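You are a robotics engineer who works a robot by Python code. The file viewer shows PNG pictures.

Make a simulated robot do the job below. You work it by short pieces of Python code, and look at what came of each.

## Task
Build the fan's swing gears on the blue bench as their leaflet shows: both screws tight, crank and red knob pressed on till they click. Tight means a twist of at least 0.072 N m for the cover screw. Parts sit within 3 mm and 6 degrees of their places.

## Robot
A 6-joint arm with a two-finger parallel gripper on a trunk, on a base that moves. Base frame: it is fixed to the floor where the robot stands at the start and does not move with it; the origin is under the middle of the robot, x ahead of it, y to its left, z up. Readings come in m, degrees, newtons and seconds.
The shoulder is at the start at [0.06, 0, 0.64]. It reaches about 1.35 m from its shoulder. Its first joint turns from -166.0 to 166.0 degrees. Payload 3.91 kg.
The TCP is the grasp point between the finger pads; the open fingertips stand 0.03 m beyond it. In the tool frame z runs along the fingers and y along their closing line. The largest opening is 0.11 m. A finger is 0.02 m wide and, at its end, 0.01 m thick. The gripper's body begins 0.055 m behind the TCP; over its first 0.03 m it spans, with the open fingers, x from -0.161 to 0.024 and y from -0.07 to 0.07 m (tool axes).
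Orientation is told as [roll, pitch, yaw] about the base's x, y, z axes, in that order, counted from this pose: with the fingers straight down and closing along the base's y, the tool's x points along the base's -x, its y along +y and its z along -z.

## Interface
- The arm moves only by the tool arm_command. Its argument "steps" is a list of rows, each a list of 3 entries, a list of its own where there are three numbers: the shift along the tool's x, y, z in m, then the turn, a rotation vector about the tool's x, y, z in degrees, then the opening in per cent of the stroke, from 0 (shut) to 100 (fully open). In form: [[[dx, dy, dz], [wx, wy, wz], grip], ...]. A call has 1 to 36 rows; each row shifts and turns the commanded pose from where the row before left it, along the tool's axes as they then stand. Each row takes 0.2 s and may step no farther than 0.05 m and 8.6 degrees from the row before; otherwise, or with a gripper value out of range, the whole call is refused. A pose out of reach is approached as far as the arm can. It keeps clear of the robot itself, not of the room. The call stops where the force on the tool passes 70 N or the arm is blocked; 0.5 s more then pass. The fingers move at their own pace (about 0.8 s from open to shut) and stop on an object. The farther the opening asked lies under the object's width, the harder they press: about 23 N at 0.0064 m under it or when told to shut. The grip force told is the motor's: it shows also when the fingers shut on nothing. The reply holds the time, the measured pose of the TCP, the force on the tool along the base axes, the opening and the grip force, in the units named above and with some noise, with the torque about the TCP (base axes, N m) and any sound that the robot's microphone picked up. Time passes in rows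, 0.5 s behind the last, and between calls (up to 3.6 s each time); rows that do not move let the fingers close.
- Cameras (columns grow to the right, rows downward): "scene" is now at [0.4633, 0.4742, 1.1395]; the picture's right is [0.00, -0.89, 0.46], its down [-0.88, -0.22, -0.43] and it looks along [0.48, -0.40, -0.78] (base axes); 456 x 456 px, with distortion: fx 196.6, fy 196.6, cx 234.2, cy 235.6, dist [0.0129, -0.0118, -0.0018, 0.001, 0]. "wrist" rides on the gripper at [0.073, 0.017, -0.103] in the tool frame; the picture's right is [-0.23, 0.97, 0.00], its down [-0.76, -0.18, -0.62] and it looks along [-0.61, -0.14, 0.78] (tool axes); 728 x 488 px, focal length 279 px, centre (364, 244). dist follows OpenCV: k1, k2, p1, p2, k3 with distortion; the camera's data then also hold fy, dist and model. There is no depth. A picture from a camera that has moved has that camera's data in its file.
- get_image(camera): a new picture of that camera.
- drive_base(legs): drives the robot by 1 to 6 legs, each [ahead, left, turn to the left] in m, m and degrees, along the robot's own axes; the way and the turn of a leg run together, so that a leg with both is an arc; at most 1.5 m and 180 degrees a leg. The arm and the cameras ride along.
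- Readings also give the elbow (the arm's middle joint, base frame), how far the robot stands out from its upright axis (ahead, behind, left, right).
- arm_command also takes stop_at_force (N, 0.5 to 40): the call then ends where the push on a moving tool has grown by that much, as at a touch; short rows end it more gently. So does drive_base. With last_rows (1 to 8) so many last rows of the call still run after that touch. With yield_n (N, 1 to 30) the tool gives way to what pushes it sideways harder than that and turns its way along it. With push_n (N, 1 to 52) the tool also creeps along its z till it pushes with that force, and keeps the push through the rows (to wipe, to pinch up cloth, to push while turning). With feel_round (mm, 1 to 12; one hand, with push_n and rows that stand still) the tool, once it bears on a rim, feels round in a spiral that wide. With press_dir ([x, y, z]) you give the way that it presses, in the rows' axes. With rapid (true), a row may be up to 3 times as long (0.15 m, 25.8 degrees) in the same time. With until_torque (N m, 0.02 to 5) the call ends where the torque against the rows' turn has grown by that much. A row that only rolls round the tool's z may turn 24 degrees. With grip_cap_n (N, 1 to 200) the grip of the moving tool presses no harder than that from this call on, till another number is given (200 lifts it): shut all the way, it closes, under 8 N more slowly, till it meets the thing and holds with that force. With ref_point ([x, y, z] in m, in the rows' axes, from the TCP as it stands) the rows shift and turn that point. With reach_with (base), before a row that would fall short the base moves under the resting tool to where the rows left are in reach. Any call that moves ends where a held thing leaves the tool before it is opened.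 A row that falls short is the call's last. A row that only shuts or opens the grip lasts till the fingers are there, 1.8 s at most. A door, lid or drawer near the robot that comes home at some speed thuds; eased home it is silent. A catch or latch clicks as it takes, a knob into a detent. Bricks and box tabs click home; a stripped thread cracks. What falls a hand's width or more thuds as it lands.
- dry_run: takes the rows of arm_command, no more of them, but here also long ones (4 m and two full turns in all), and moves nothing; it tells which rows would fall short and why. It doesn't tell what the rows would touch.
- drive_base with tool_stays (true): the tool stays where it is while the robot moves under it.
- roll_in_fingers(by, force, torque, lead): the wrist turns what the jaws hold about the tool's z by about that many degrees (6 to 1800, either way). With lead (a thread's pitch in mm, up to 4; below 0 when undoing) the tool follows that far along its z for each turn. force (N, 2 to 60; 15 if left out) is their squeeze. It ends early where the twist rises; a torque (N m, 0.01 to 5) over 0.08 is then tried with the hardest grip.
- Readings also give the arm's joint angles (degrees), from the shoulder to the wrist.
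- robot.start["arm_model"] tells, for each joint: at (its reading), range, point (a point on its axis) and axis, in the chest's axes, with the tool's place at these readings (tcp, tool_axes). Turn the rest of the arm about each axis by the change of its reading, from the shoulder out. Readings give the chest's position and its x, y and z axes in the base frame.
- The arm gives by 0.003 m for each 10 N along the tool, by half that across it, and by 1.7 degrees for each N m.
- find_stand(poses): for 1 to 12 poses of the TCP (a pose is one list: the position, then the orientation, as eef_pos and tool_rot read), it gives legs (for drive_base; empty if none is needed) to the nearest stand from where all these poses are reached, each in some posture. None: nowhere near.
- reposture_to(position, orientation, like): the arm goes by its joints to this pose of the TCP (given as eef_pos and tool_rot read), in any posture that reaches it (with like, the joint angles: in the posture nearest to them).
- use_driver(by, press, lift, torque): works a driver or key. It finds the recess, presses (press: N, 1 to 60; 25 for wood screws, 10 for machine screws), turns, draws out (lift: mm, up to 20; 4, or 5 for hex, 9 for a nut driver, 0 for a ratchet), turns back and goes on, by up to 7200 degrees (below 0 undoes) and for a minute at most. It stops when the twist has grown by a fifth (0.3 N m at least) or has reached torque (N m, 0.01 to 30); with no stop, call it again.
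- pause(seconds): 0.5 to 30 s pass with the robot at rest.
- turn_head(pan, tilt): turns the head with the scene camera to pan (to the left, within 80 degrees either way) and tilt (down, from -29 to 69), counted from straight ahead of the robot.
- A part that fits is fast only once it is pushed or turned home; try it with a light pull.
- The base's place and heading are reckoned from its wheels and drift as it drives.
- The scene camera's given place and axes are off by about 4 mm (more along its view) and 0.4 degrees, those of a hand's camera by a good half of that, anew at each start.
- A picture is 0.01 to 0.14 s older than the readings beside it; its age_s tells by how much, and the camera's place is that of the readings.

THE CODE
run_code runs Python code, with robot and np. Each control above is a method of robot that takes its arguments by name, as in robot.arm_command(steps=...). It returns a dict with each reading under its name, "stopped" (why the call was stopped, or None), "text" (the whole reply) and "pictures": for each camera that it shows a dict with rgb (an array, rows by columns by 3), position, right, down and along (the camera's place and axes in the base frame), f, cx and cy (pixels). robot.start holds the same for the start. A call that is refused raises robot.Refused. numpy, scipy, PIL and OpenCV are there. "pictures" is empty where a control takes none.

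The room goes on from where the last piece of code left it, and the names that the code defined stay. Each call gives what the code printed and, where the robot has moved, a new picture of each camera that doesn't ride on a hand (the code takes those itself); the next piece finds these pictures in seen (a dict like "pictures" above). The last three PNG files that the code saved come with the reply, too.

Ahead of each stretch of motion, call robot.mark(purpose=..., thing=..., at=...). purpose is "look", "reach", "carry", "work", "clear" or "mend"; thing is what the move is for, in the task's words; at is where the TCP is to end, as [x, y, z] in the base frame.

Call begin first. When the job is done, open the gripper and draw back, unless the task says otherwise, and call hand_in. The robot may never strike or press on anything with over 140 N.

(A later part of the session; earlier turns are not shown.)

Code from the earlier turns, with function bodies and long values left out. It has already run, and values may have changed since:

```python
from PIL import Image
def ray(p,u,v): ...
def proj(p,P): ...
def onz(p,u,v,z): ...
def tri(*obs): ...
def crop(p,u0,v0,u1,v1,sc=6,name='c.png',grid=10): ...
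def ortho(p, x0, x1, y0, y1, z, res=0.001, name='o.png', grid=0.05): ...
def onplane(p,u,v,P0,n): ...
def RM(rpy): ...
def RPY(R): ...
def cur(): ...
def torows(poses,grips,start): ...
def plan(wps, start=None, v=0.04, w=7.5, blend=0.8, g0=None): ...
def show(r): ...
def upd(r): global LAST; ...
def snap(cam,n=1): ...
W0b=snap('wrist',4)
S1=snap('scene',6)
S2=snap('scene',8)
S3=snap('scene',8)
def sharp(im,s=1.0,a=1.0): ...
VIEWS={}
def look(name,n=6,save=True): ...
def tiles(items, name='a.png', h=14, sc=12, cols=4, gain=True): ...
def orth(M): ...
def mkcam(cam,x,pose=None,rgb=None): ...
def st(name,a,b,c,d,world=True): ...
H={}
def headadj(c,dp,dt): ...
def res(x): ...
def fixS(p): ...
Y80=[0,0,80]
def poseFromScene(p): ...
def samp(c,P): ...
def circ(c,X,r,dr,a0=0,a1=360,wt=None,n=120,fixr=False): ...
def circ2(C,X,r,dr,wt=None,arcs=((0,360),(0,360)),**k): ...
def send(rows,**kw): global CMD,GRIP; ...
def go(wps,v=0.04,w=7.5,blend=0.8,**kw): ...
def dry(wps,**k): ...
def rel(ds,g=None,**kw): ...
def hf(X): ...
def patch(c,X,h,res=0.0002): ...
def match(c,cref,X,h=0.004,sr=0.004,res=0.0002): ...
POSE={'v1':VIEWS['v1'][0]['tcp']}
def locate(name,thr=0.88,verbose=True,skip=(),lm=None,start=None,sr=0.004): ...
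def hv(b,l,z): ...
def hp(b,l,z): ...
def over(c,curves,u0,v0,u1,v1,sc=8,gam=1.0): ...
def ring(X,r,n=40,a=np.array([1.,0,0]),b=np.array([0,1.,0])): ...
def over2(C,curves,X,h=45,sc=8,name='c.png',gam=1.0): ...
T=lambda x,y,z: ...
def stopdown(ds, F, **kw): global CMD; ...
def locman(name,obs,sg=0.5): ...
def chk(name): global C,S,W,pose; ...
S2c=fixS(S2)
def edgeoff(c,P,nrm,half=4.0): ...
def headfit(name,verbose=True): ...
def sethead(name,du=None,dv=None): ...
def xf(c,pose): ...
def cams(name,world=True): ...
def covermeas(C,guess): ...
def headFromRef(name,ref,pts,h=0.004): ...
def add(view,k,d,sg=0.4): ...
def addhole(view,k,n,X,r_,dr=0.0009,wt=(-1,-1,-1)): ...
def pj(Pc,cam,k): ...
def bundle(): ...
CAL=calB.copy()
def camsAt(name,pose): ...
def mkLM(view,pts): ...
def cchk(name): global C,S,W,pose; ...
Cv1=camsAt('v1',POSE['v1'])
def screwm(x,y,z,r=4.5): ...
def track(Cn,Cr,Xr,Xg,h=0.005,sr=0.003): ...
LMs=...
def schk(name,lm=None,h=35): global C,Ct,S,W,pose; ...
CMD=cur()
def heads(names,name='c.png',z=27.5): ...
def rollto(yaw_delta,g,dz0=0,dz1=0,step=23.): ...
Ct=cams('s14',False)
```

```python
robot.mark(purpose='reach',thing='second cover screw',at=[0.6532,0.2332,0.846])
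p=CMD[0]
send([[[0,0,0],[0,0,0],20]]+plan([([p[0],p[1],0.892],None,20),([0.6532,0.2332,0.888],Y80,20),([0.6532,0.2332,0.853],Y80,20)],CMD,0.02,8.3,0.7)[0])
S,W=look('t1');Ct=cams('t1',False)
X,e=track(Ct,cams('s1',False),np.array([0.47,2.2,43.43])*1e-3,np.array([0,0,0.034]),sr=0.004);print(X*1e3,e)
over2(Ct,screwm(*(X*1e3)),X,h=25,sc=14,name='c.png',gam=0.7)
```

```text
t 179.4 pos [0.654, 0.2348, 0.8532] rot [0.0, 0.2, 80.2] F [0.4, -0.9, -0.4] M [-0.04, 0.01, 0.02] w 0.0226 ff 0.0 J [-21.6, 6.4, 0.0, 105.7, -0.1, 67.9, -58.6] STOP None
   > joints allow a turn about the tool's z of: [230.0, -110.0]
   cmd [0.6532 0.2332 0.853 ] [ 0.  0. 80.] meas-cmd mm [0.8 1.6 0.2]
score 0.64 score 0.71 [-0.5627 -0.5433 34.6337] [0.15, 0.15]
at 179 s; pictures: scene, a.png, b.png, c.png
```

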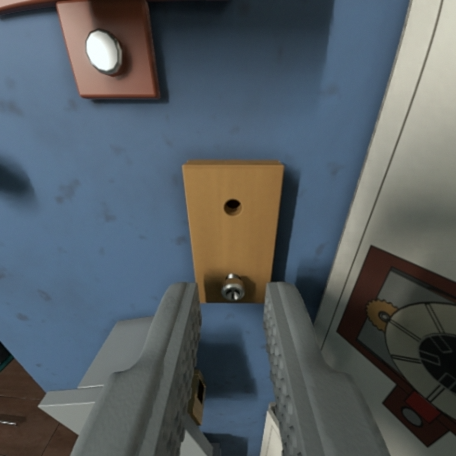

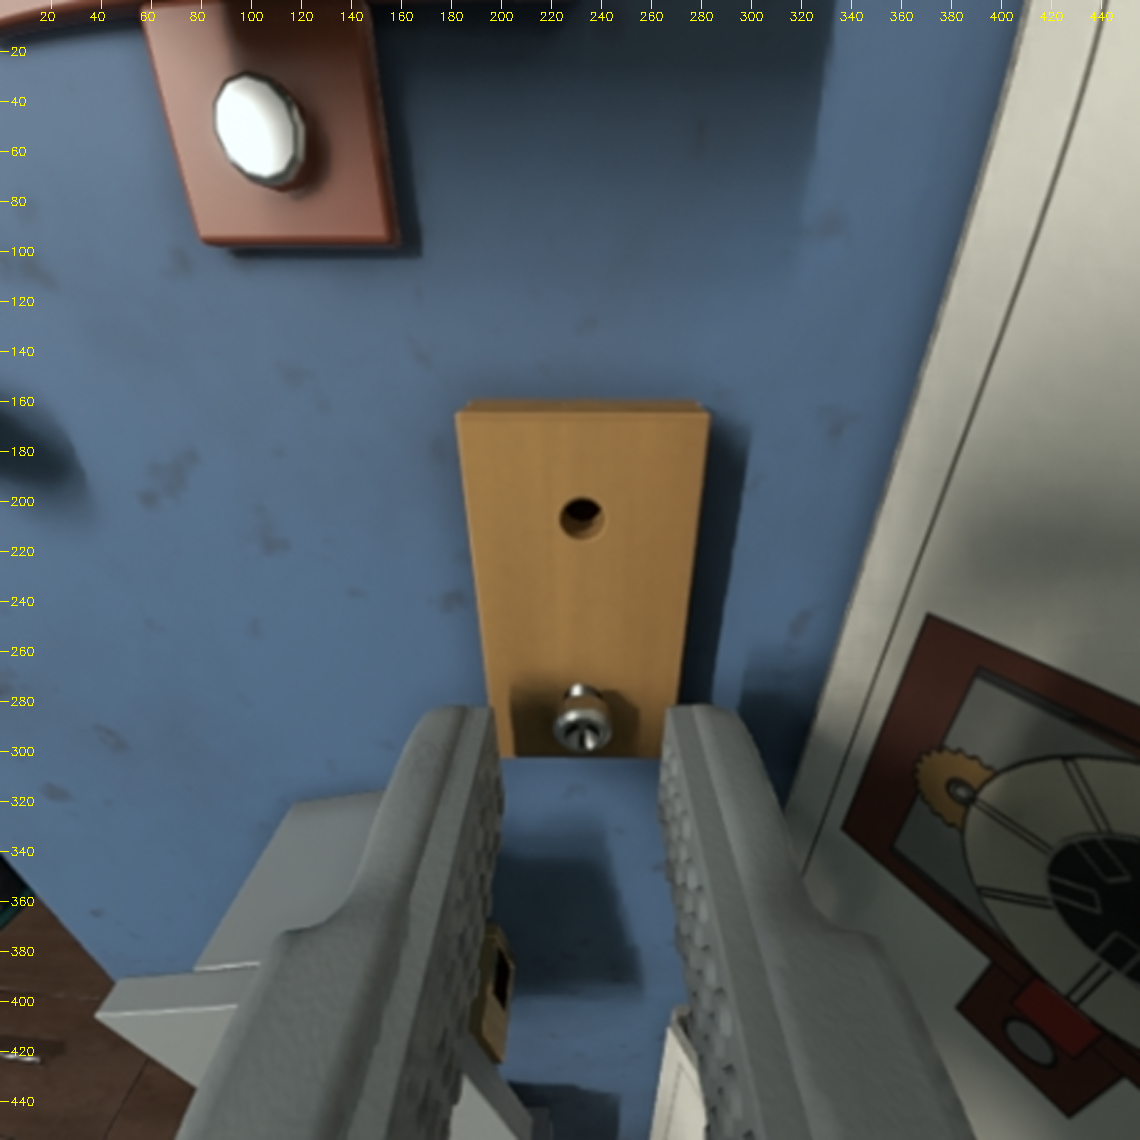

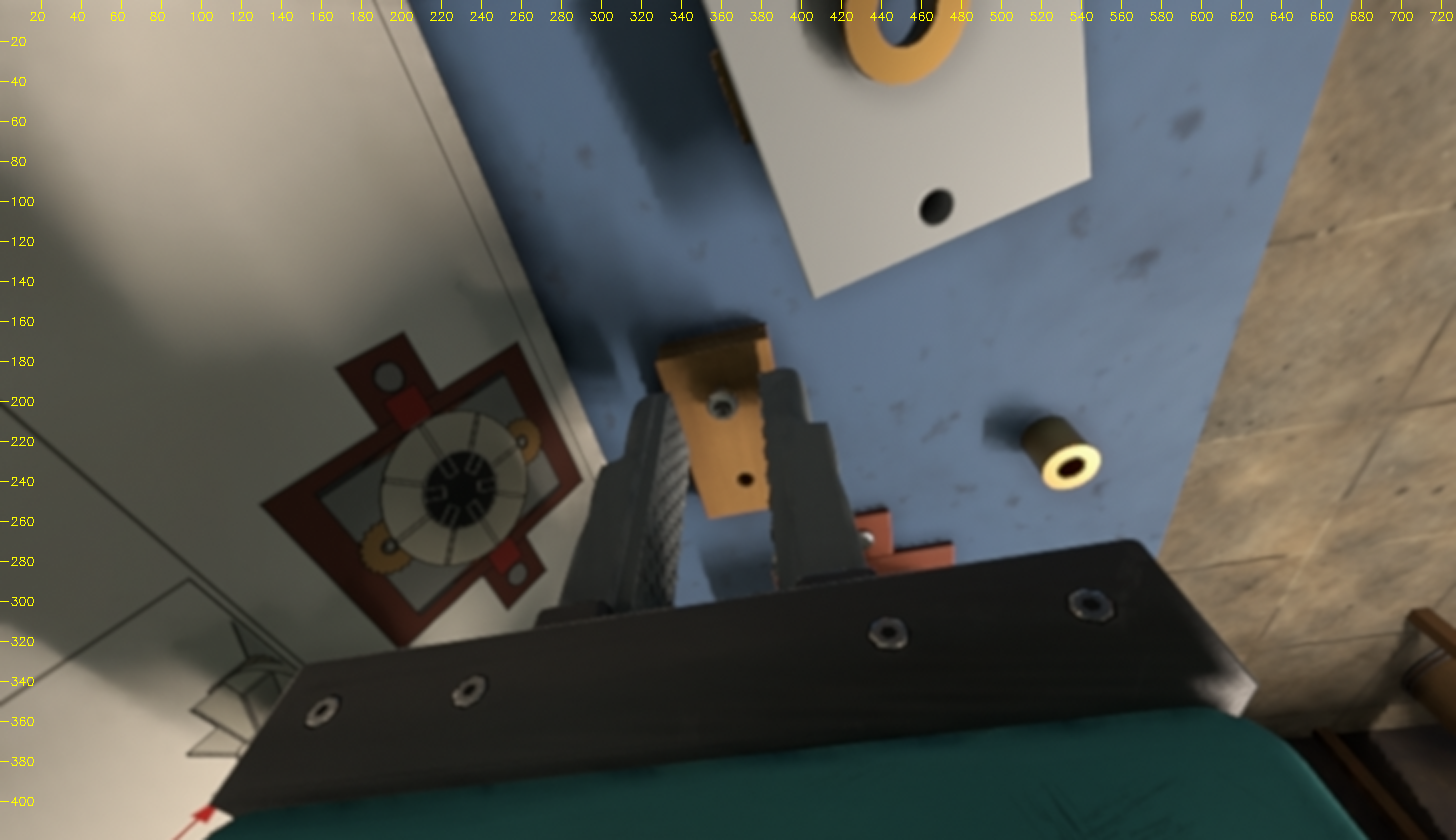

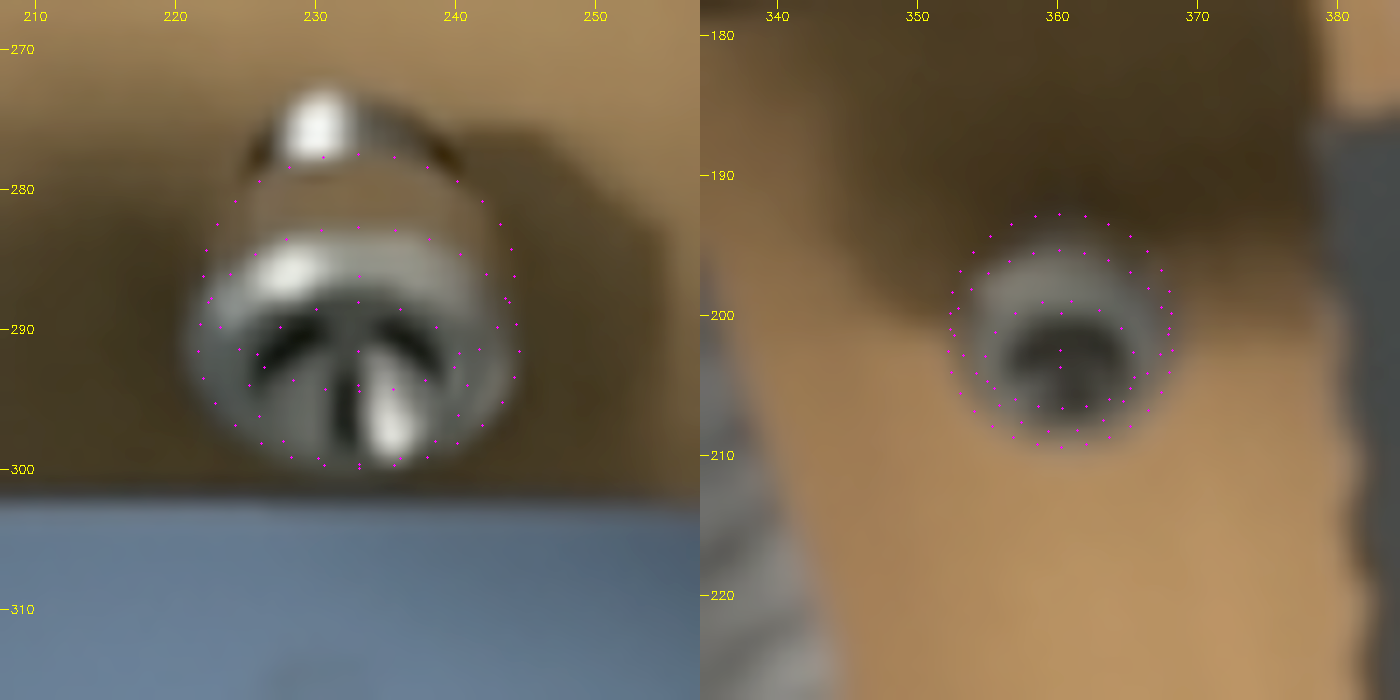

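```python
send([[[-0.0003,-0.0001,0.0045],[0,0,0],20],[[0,0,0.003],[0,0,0],20],[[0,0,0],[0,0,0],20],[[0,0,0],[0,0,0],0]])
robot.mark(purpose='carry',thing='second cover screw',at=[float(x) for x in hp(10.1,52.6,74)])
p=CMD[0]
go([([p[0],p[1],0.908],Y80,0),(hp(9.4,52,108),Y80,0),(hp(9.4,52,87),Y80,0)],v=0.022,blend=0.7)
S,W=look('t2');Ct=cams('t2',False)
LMl=[(n,H[n],0,Cv1[0]) for n in('tLF','tLB','boltL','pLF','pLB','pin')]+[(n,H[n],1,Cv1[1]) for n in('pin',)]+[(n,H[n],1,camsAt('w5',POSE['w5'])[1]) for n in('pin','tLB','boltL')]
try: pose=locate('t2',lm=LMl,thr=0.75)
except Exception as e: print(e);pose=cur()
C=camsAt('t2',pose)
over2(C,[ring(hp(10.1,52.6,40.7),0.003,20),ring(T(0,0,26.8),0.0045,24),ring(T(0,0,40),0.0025,12)],T(0,0,38),h=30,sc=12,name='c.png',gam=0.6)
```

```text
t 180.6 pos [0.6537, 0.2348, 0.8456] rot [0.1, -0.3, 80.7] F [0.3, 0.1, -0.7] M [0.02, -0.02, 0.01] w 0.0082 ff 23.0 J [-21.5, 6.6, 0.0, 106.3, 0.3, 66.9, -59.4] STOP None
   > mean force: [-0.02, -0.04, 0.24]
   > joints allow a turn about the tool's z of: [230.0, -110.0]
   cmd [0.6534 0.2335 0.8455] [ 0.  0. 80.] meas-cmd mm [0.3 1.3 0.1]
t 183.8 pos [0.6653, 0.4148, 0.8873] rot [0.2, 0.0, 80.5] F [-0.1, 0.1, 0.7] M [0.01, 0.0, -0.01] w 0.0082 ff 23.5 J [-34.3, 14.2, 0.0, 91.8, 0.1, 73.7, -46.4] STOP None
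   > joints allow a turn about the tool's z of: [210.0, -120.0]
   cmd [0.6648 0.4136 0.887 ] [ 0.  0. 80.] meas-cmd mm [0.5 1.2 0.3]
t2 n [5, 2] med px 0.48 bad [('pLF', 0, 0.9)] corr [ 0.33 -1.92 -0.08 -0.05 -0.14 -0.11]
  tcp in housing frame [10.36 51.46 87.22] rpy [ 0.05  0.02 80.39]
at 184 s; pictures: scene, a.png, b.png, c.png
```

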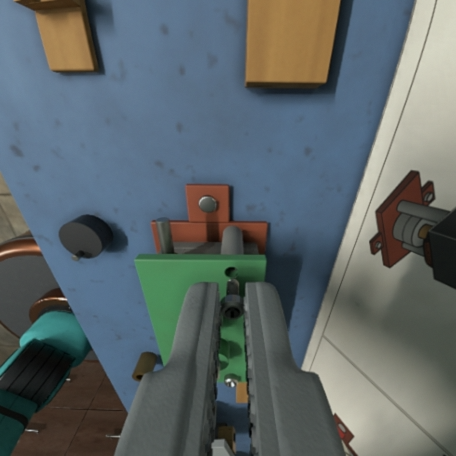

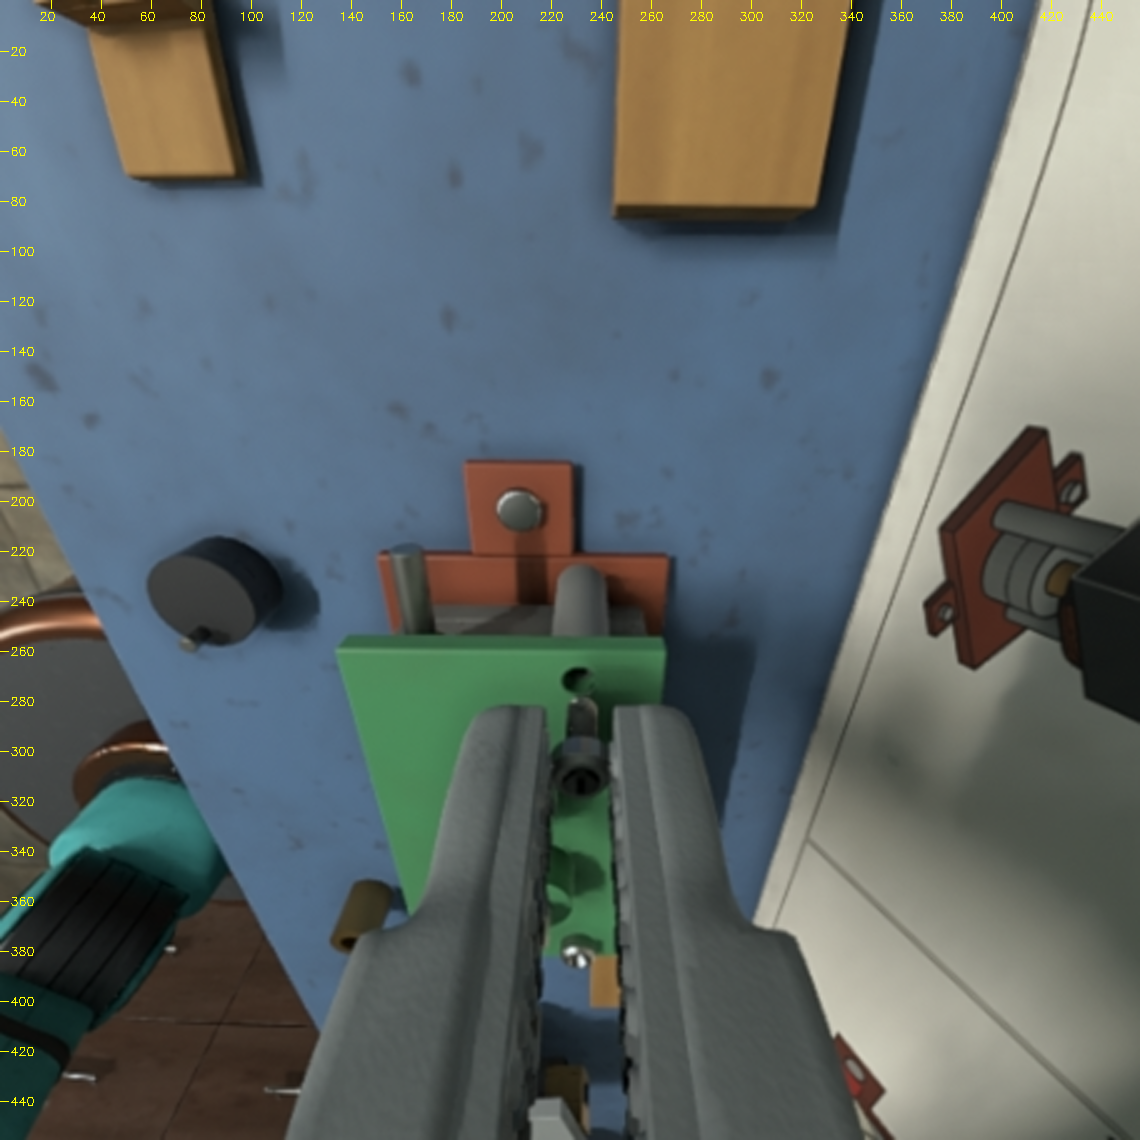

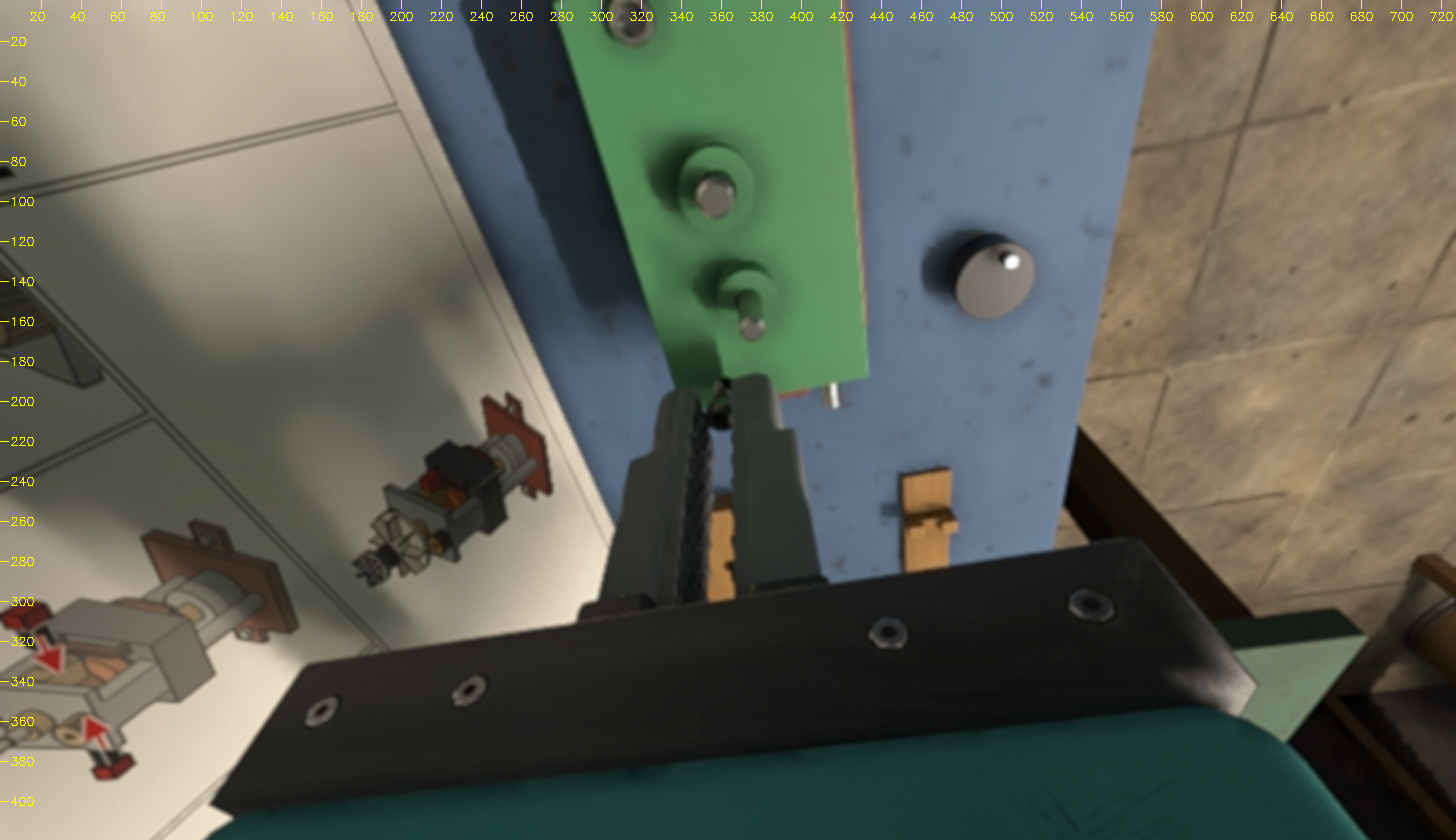

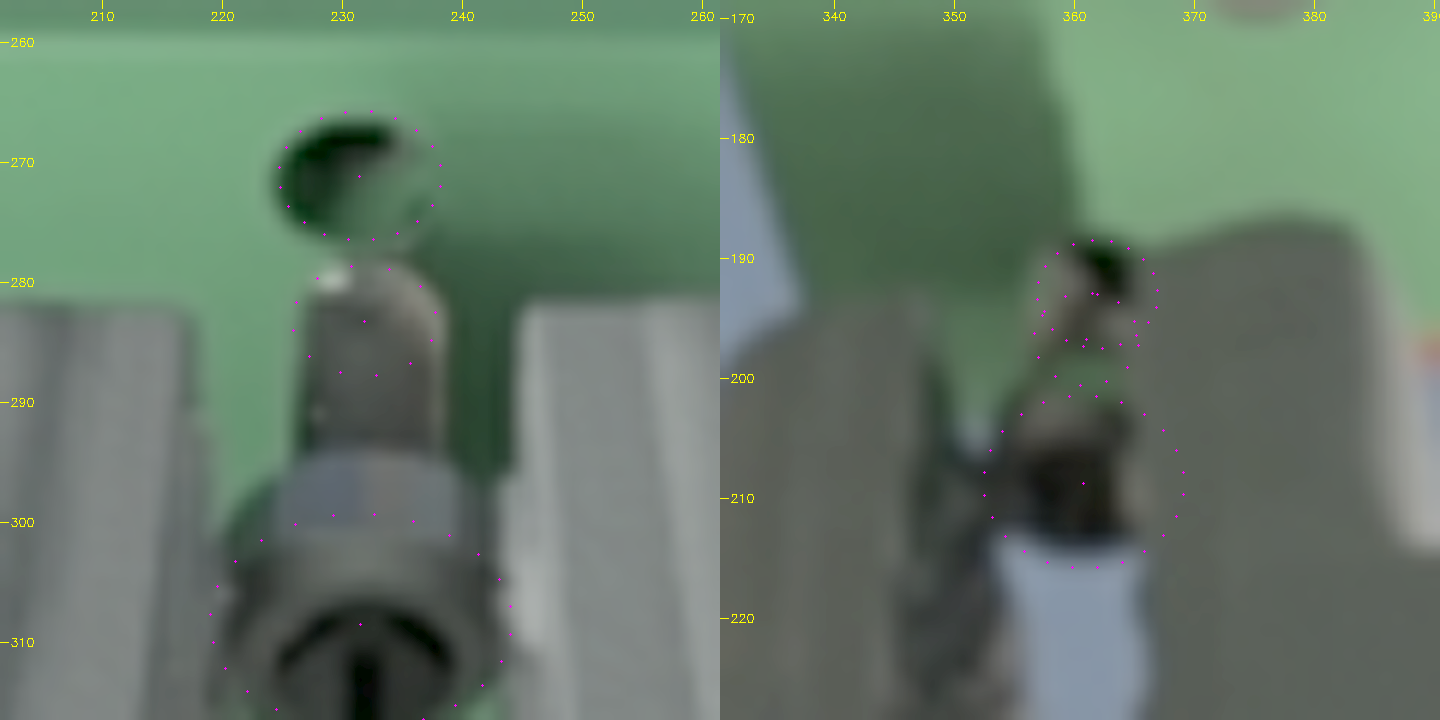

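```python
LMt=mkLM('t2',[('tLF',0,185,185),('tLB',0,228.7,185),('boltL',0,207,204),('pLF',0,150.3,221.5),('pLB',0,267.3,222),('pin',0,75,257.5),('cLF',0,134,259),('cLB',0,265.5,259.5),('pin',1,505,130),('cLF',1,434,187),('ytop',1,375,163,0.8673),('wtop',1,356.7,98,0.8575),('blk',0,326,81,0.811)])
stopdown([hv(-0.3,1.1,-2)]+[hv(0,0,-1.5)]*10,3)
schk('t3',LMt)
```

```text
t 186.4 pos [0.6657, 0.4154, 0.8732] rot [0.2, 0.0, 80.5] F [1.7, -0.7, -0.9] M [-0.03, -0.02, -0.03] w 0.0082 ff 23.5 J [-34.4, 14.6, 0.0, 92.8, 0.0, 72.4, -46.3] STOP stopped in row 11: the force on the tool changed by as much as was asked; the commanded pose now lies on the row's line, as far along as the tool got
   > joints allow a turn about the tool's z of: [210.0, -120.0]
   > stopped in row 11: the force on the tool changed by as much as was asked; the commanded pose now lies on the row's line, as far along as the tool got
   cmd [0.6647 0.4147 0.87  ] [ 0.  0. 80.] meas-cmd mm [1.  0.7 3.2]
t3 n [9, 3] med px 0.13 bad [('cLB', 0, 1.1)] corr [-0.24 -1.31  0.57 -0.08 -0.17 -0.07]
  tcp in housing frame [ 9.98 52.61 73.77] rpy [ 0.02  0.05 80.42]
head [ 9.98 51.99 47.47] tips z 43.77
at 186 s; pictures: scene, c.png
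```

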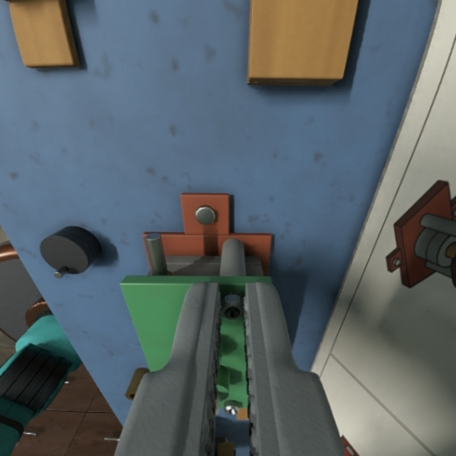

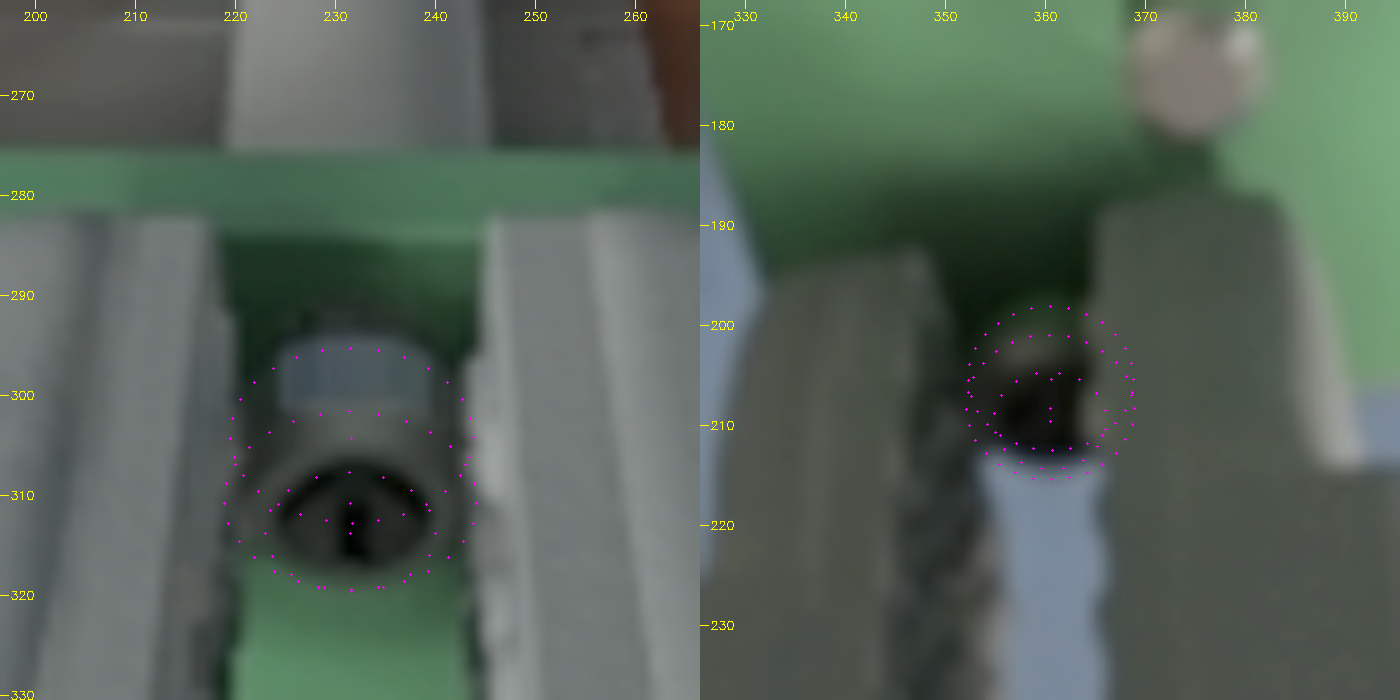

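```python
robot.mark(purpose='work',thing='second cover screw',at=[float(x) for x in hp(10.1,52.6,71.7)])
def stroke(deg,dz):
    n=int(np.ceil(deg/23.5));return [[[0,0,dz],[0,0,0],0]]+[[[0,0,0],[0,0,deg/n],0]]*n
def back(deg,g=11.5):
    n=int(np.ceil(deg/23.5));return [[[0,0,0],[0,0,0],g],[[0,0,0],[0,0,0],g]]+[[[0,0,0],[0,0,-deg/n],g]]*n+[[[0,0,0],[0,0,0],g]]*2+[[[0,0,0],[0,0,0],0]]
r=send(stroke(205,0.0004),grip_cap_n=15)
if not r['stopped']: r=send(back(315)+stroke(315,0.0004))
S,W=look('t4');Ct=cams('t4',False)
over2(Ct,screwm(0,0,27),np.array([0,0,0.03]),h=25,sc=14,name='c.png',gam=0.6)
```

```text
t 188.9 pos [0.6658, 0.4153, 0.8727] rot [0.4, 0.1, -124.5] F [6.3, -1.9, -0.5] M [-0.05, -0.17, 0.01] w 0.0083 ff 13.7 J [-34.5, 14.5, 0.0, 93.0, -0.3, 72.0, 159.1] STOP None
   > joints allow a turn about the tool's z of: [10.0, -330.0]
   cmd [0.6647 0.4147 0.8725] [   0.    0. -125.] meas-cmd mm [1.1 0.6 0.2]
t 197.6 pos [0.6656, 0.414, 0.8731] rot [0.4, -0.3, -124.8] F [3.0, -6.5, -0.5] M [-0.23, -0.1, 0.02] w 0.0083 ff 15.3 J [-34.6, 14.6, 0.0, 92.9, -0.6, 72.3, 159.7] STOP None
   > joints allow a turn about the tool's z of: [10.0, -330.0]
   cmd [0.6647 0.4147 0.8721] [   0.    0. -125.] meas-cmd mm [ 0.9 -0.7  1. ]
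at 198 s; pictures: scene, a.png, b.png, c.png
```

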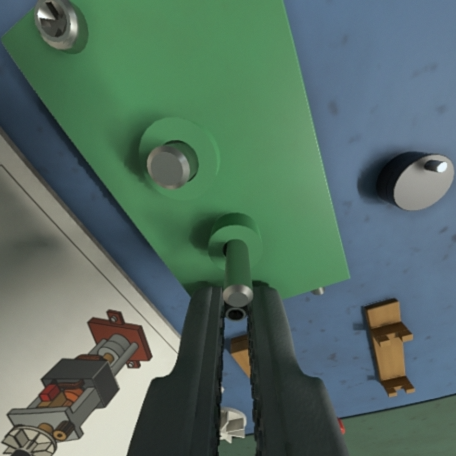

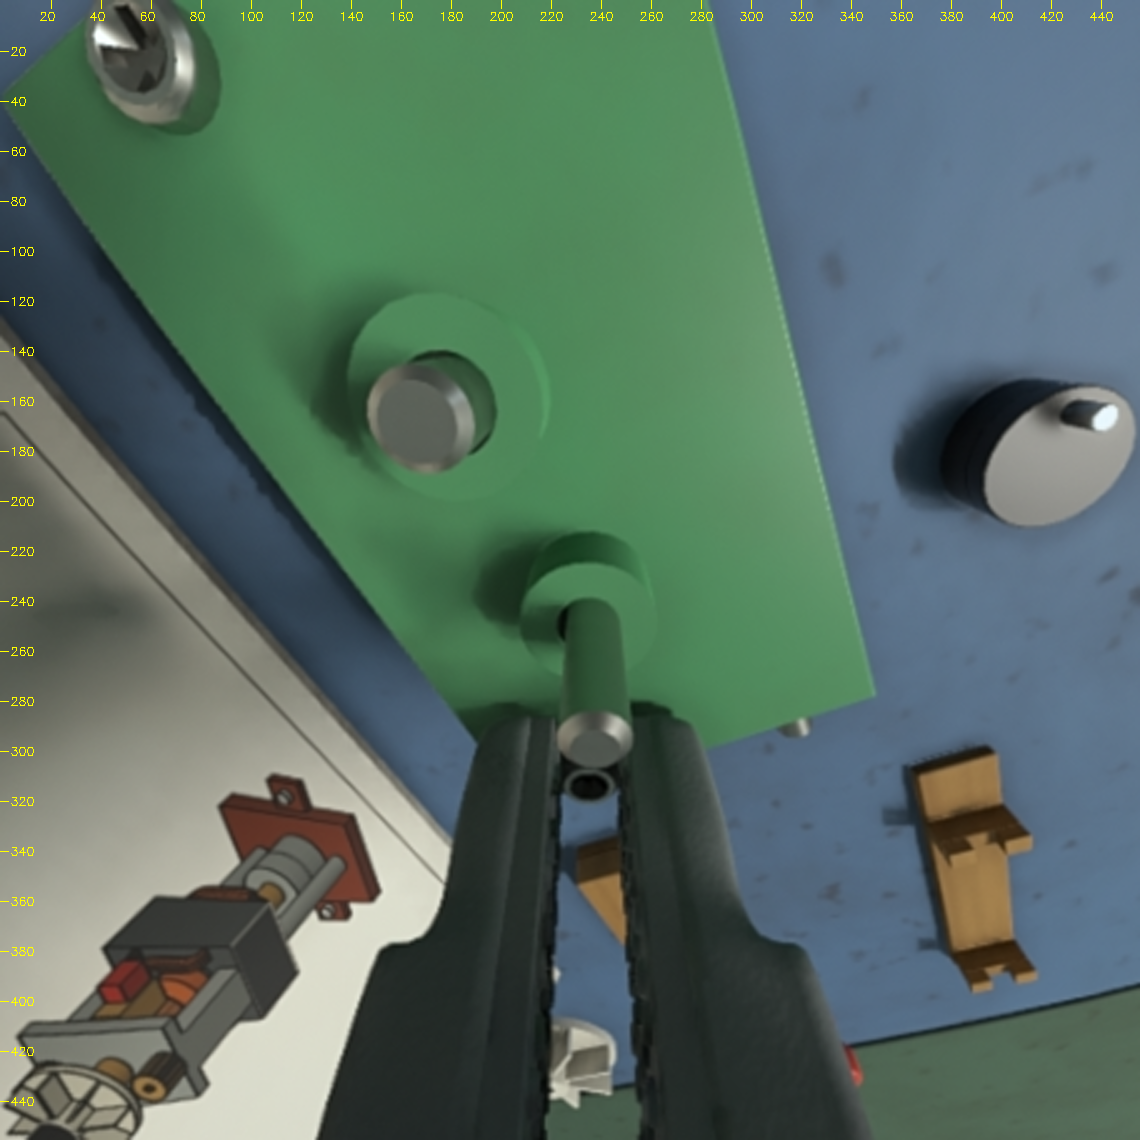

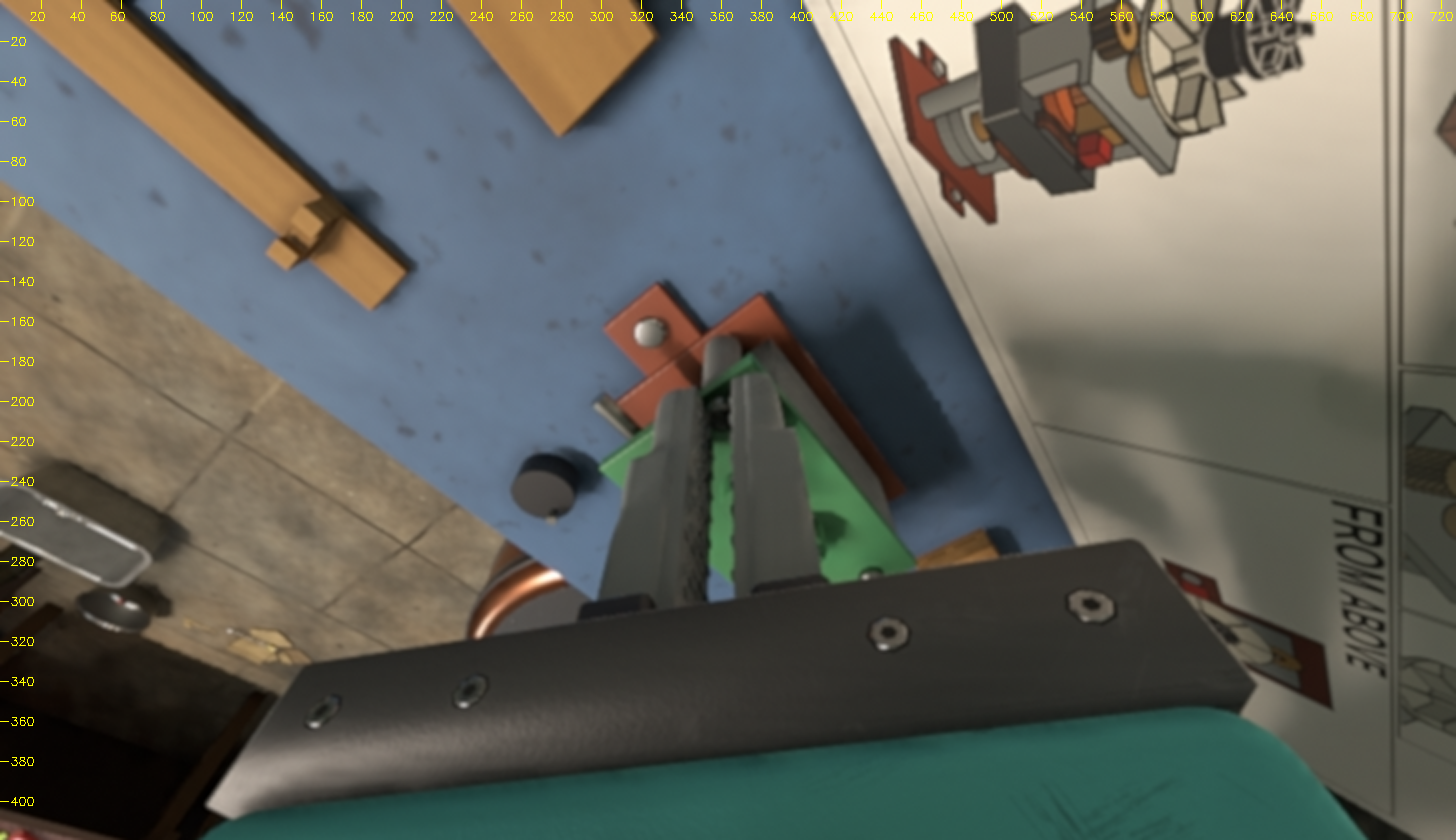

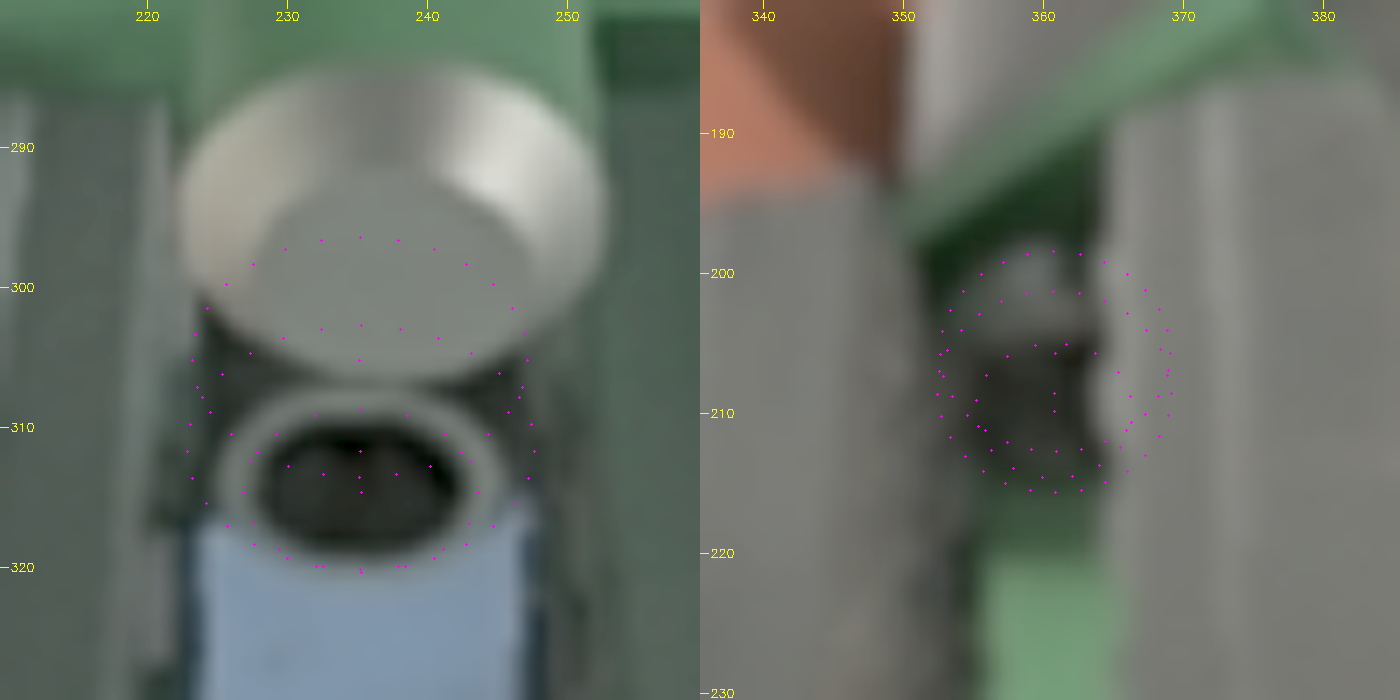

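```python
ob=[('tLF',1,300.5,163.5),('tLB',1,328.7,140.5),('boltL',1,324,165),('pLB',1,380.5,145.5),('pin',1,274.3,259),('pin',0,441.3,166),('cLF',0,350,277.5),('cLF',1,298.5,234),('cRB',0,1.5,38)]
pose=locman('t4',ob)
LMu=mkLM('t4',ob+[('wtop',0,165,168,0.8575),('blk',1,279.5,68,0.811),('cr',1,185,155,0.804),('scr',0,53,18,0.845)])
for i in range(3):
    R=CMD[1];rows=back(315)+stroke(315,0.00045)
    if i==0: rows[1]=[[float(x) for x in R.T@np.array([0.0005,-0.0005,0])],[0,0,0],11.5]
    r=send(rows)
    look('t5%d'%i,save=False);pose=locate('t5%d'%i,lm=LMu,thr=0.8)
    if r['stopped'] or np.linalg.norm(r['force'])>14: break
Ct=cams('t5%d'%i,False)
over2(Ct,screwm(0,0,27.5),np.array([0,0,0.03]),h=25,sc=14,name='c.png',gam=0.6)
```

```text
[0.3 0.8 1.2 0.7 1.1 0.6 0.3 0.7 0.1] [ 0.05  0.34  0.27 -0.12 -0.16  0.35]
  tcp [10.12 52.9  73.37] [   0.6    -0.31 -124.45]
t 206.6 pos [0.6658, 0.4138, 0.8726] rot [0.1, 0.2, -124.7] F [0.1, 0.2, 1.2] M [-0.04, -0.02, -0.02] w 0.0082 ff 16.0 J [-34.4, 14.5, 0.0, 93.1, -0.1, 72.1, 159.2] STOP None
   > joints allow a turn about the tool's z of: [10.0, -330.0]
   cmd [0.6652 0.4142 0.8717] [   0.    0. -125.] meas-cmd mm [ 0.6 -0.4  0.9]
t50 n [3, 8] med px 0.08 bad [] corr [ 0.01  0.32  0.31 -0.16 -0.04  0.11]
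  tcp in housing frame [10.31 52.71 72.91] rpy [   0.22    0.09 -124.59]
t 214.7 pos [0.666, 0.4147, 0.8716] rot [0.4, 0.2, -124.7] F [1.1, -0.6, -0.6] M [-0.03, -0.04, -0.01] w 0.0083 ff 15.1 J [-34.5, 14.5, 0.0, 93.2, -0.4, 71.8, 159.3] STOP None
   > joints allow a turn about the tool's z of: [10.0, -330.0]
   cmd [0.6652 0.4142 0.8712] [   0.    0. -125.] meas-cmd mm [0.8 0.5 0.4]
t51 n [3, 8] med px 0.08 bad [] corr [-0.25 -0.31  0.36 -0.21 -0.06  0.46]
  tcp in housing frame [10.22 52.96 71.96] rpy [   0.57    0.06 -124.24]
t 222.5 pos [0.6661, 0.4145, 0.8713] rot [0.0, -0.2, -124.8] F [1.1, -1.7, 0.0] M [0.01, -0.06, 0.01] w 0.0081 ff 14.5 J [-34.5, 14.6, 0.0, 93.0, -0.2, 72.3, 159.4] STOP None
   > joints allow a turn about the tool's z of: [10.0, -330.0]
   cmd [0.6652 0.4142 0.8708] [   0.    0. -125.] meas-cmd mm [0.9 0.3 0.5]
t52 n [3, 8] med px 0.11 bad [] corr [-0.4  -0.31  0.39 -0.3  -0.42  0.57]
  tcp in housing frame [10.2  52.75 71.69] rpy [   0.52   -0.22 -124.24]
at 223 s; pictures: scene, c.png
```

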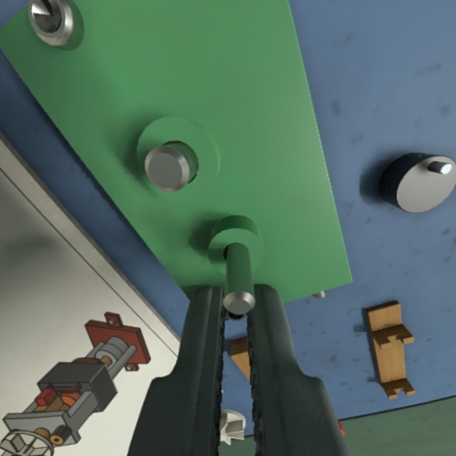

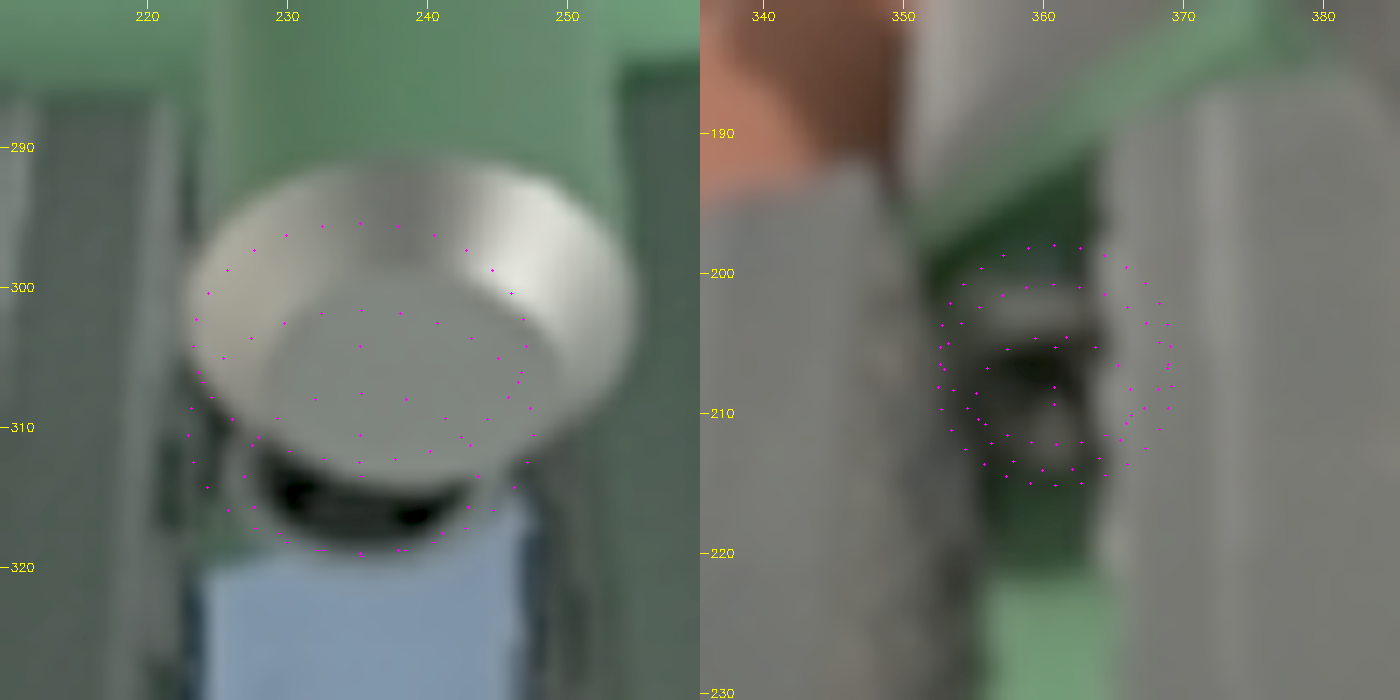

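```python
Wc1=cams('c1')[1];Wc3=cams('c3')[1];Wv0=cams('v0')[1];S1c=fixS(S1);S3c=fixS(S3)
Ws=mkcam('wrist',CAL,W0b['tcp'],W0b['rgb'])
print('wall foot',hf(onz(Ws,300,210.5,0)),hf(onz(Ws,400,206.5,0)),hf(onz(Ws,60,223,0)))
print('wall foot S2',hf(onz(S2c,290,222,0)),hf(onz(S2c,345,246,0)))
print('wainscot top',hf(tri((S1c,456,253),(S2c,333,0))[0]))
print('bench back-right corner',hf(onz(S2c,243.5,108.5,0.8)),'front right',hf(onz(S2c,302,286,0.8)))
print('leaflet corner',hf(onz(S2c,204.7,188.3,0.801)))
for n,a,b in(('tip',(250.7,198.3),(193,217.5)),('neck',(236.7,145.5),(190,316))):
    X,e=tri((S2c,*a),(Wc1,*b));print(n,X,hf(X),e)
a=crop(S2,205,80,275,205,8,None);b=crop(VIEWS['c1'][1],160,210,230,335,8,None)
Image.fromarray((255*(np.hstack([a,b])/255.)**0.55).astype('u1')).save('a.png')
Image.fromarray((255*(crop(S2,180,0,456,330,4,None,20)/255.)**0.5).astype('u1')).save('b.png')
Image.fromarray((255*(crop(W0b,0,120,520,270,3,None,20)/255.)**0.5).astype('u1')).save('c.png')
```

```text
wall foot [ 271.2597 -264.9187 -800.    ] [ 275.2479  224.548  -800.    ] [  278.2555 -1496.8727  -800.    ]
wall foot S2 [  268.9566 -2006.9245  -800.    ] [  -56.0629 -2824.1981  -800.    ]
wainscot top [  14.8229 -617.8734  241.3795]
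bench back-right corner [ 268.3221 -835.3418    0.    ] front right [-120.0595 -834.6214    0.    ]
leaflet corner [  63.5567 -685.2413    1.    ]
tip [ 0.5597 -0.4021  0.8055] [  47.5872 -769.5694    5.4888] [0.15, 0.15]
neck [ 0.6599 -0.4177  0.8138] [ 148.9044 -767.462    13.7724] [1.31, 1.31]
at 223 s; pictures: a.png, b.png, c.png
```

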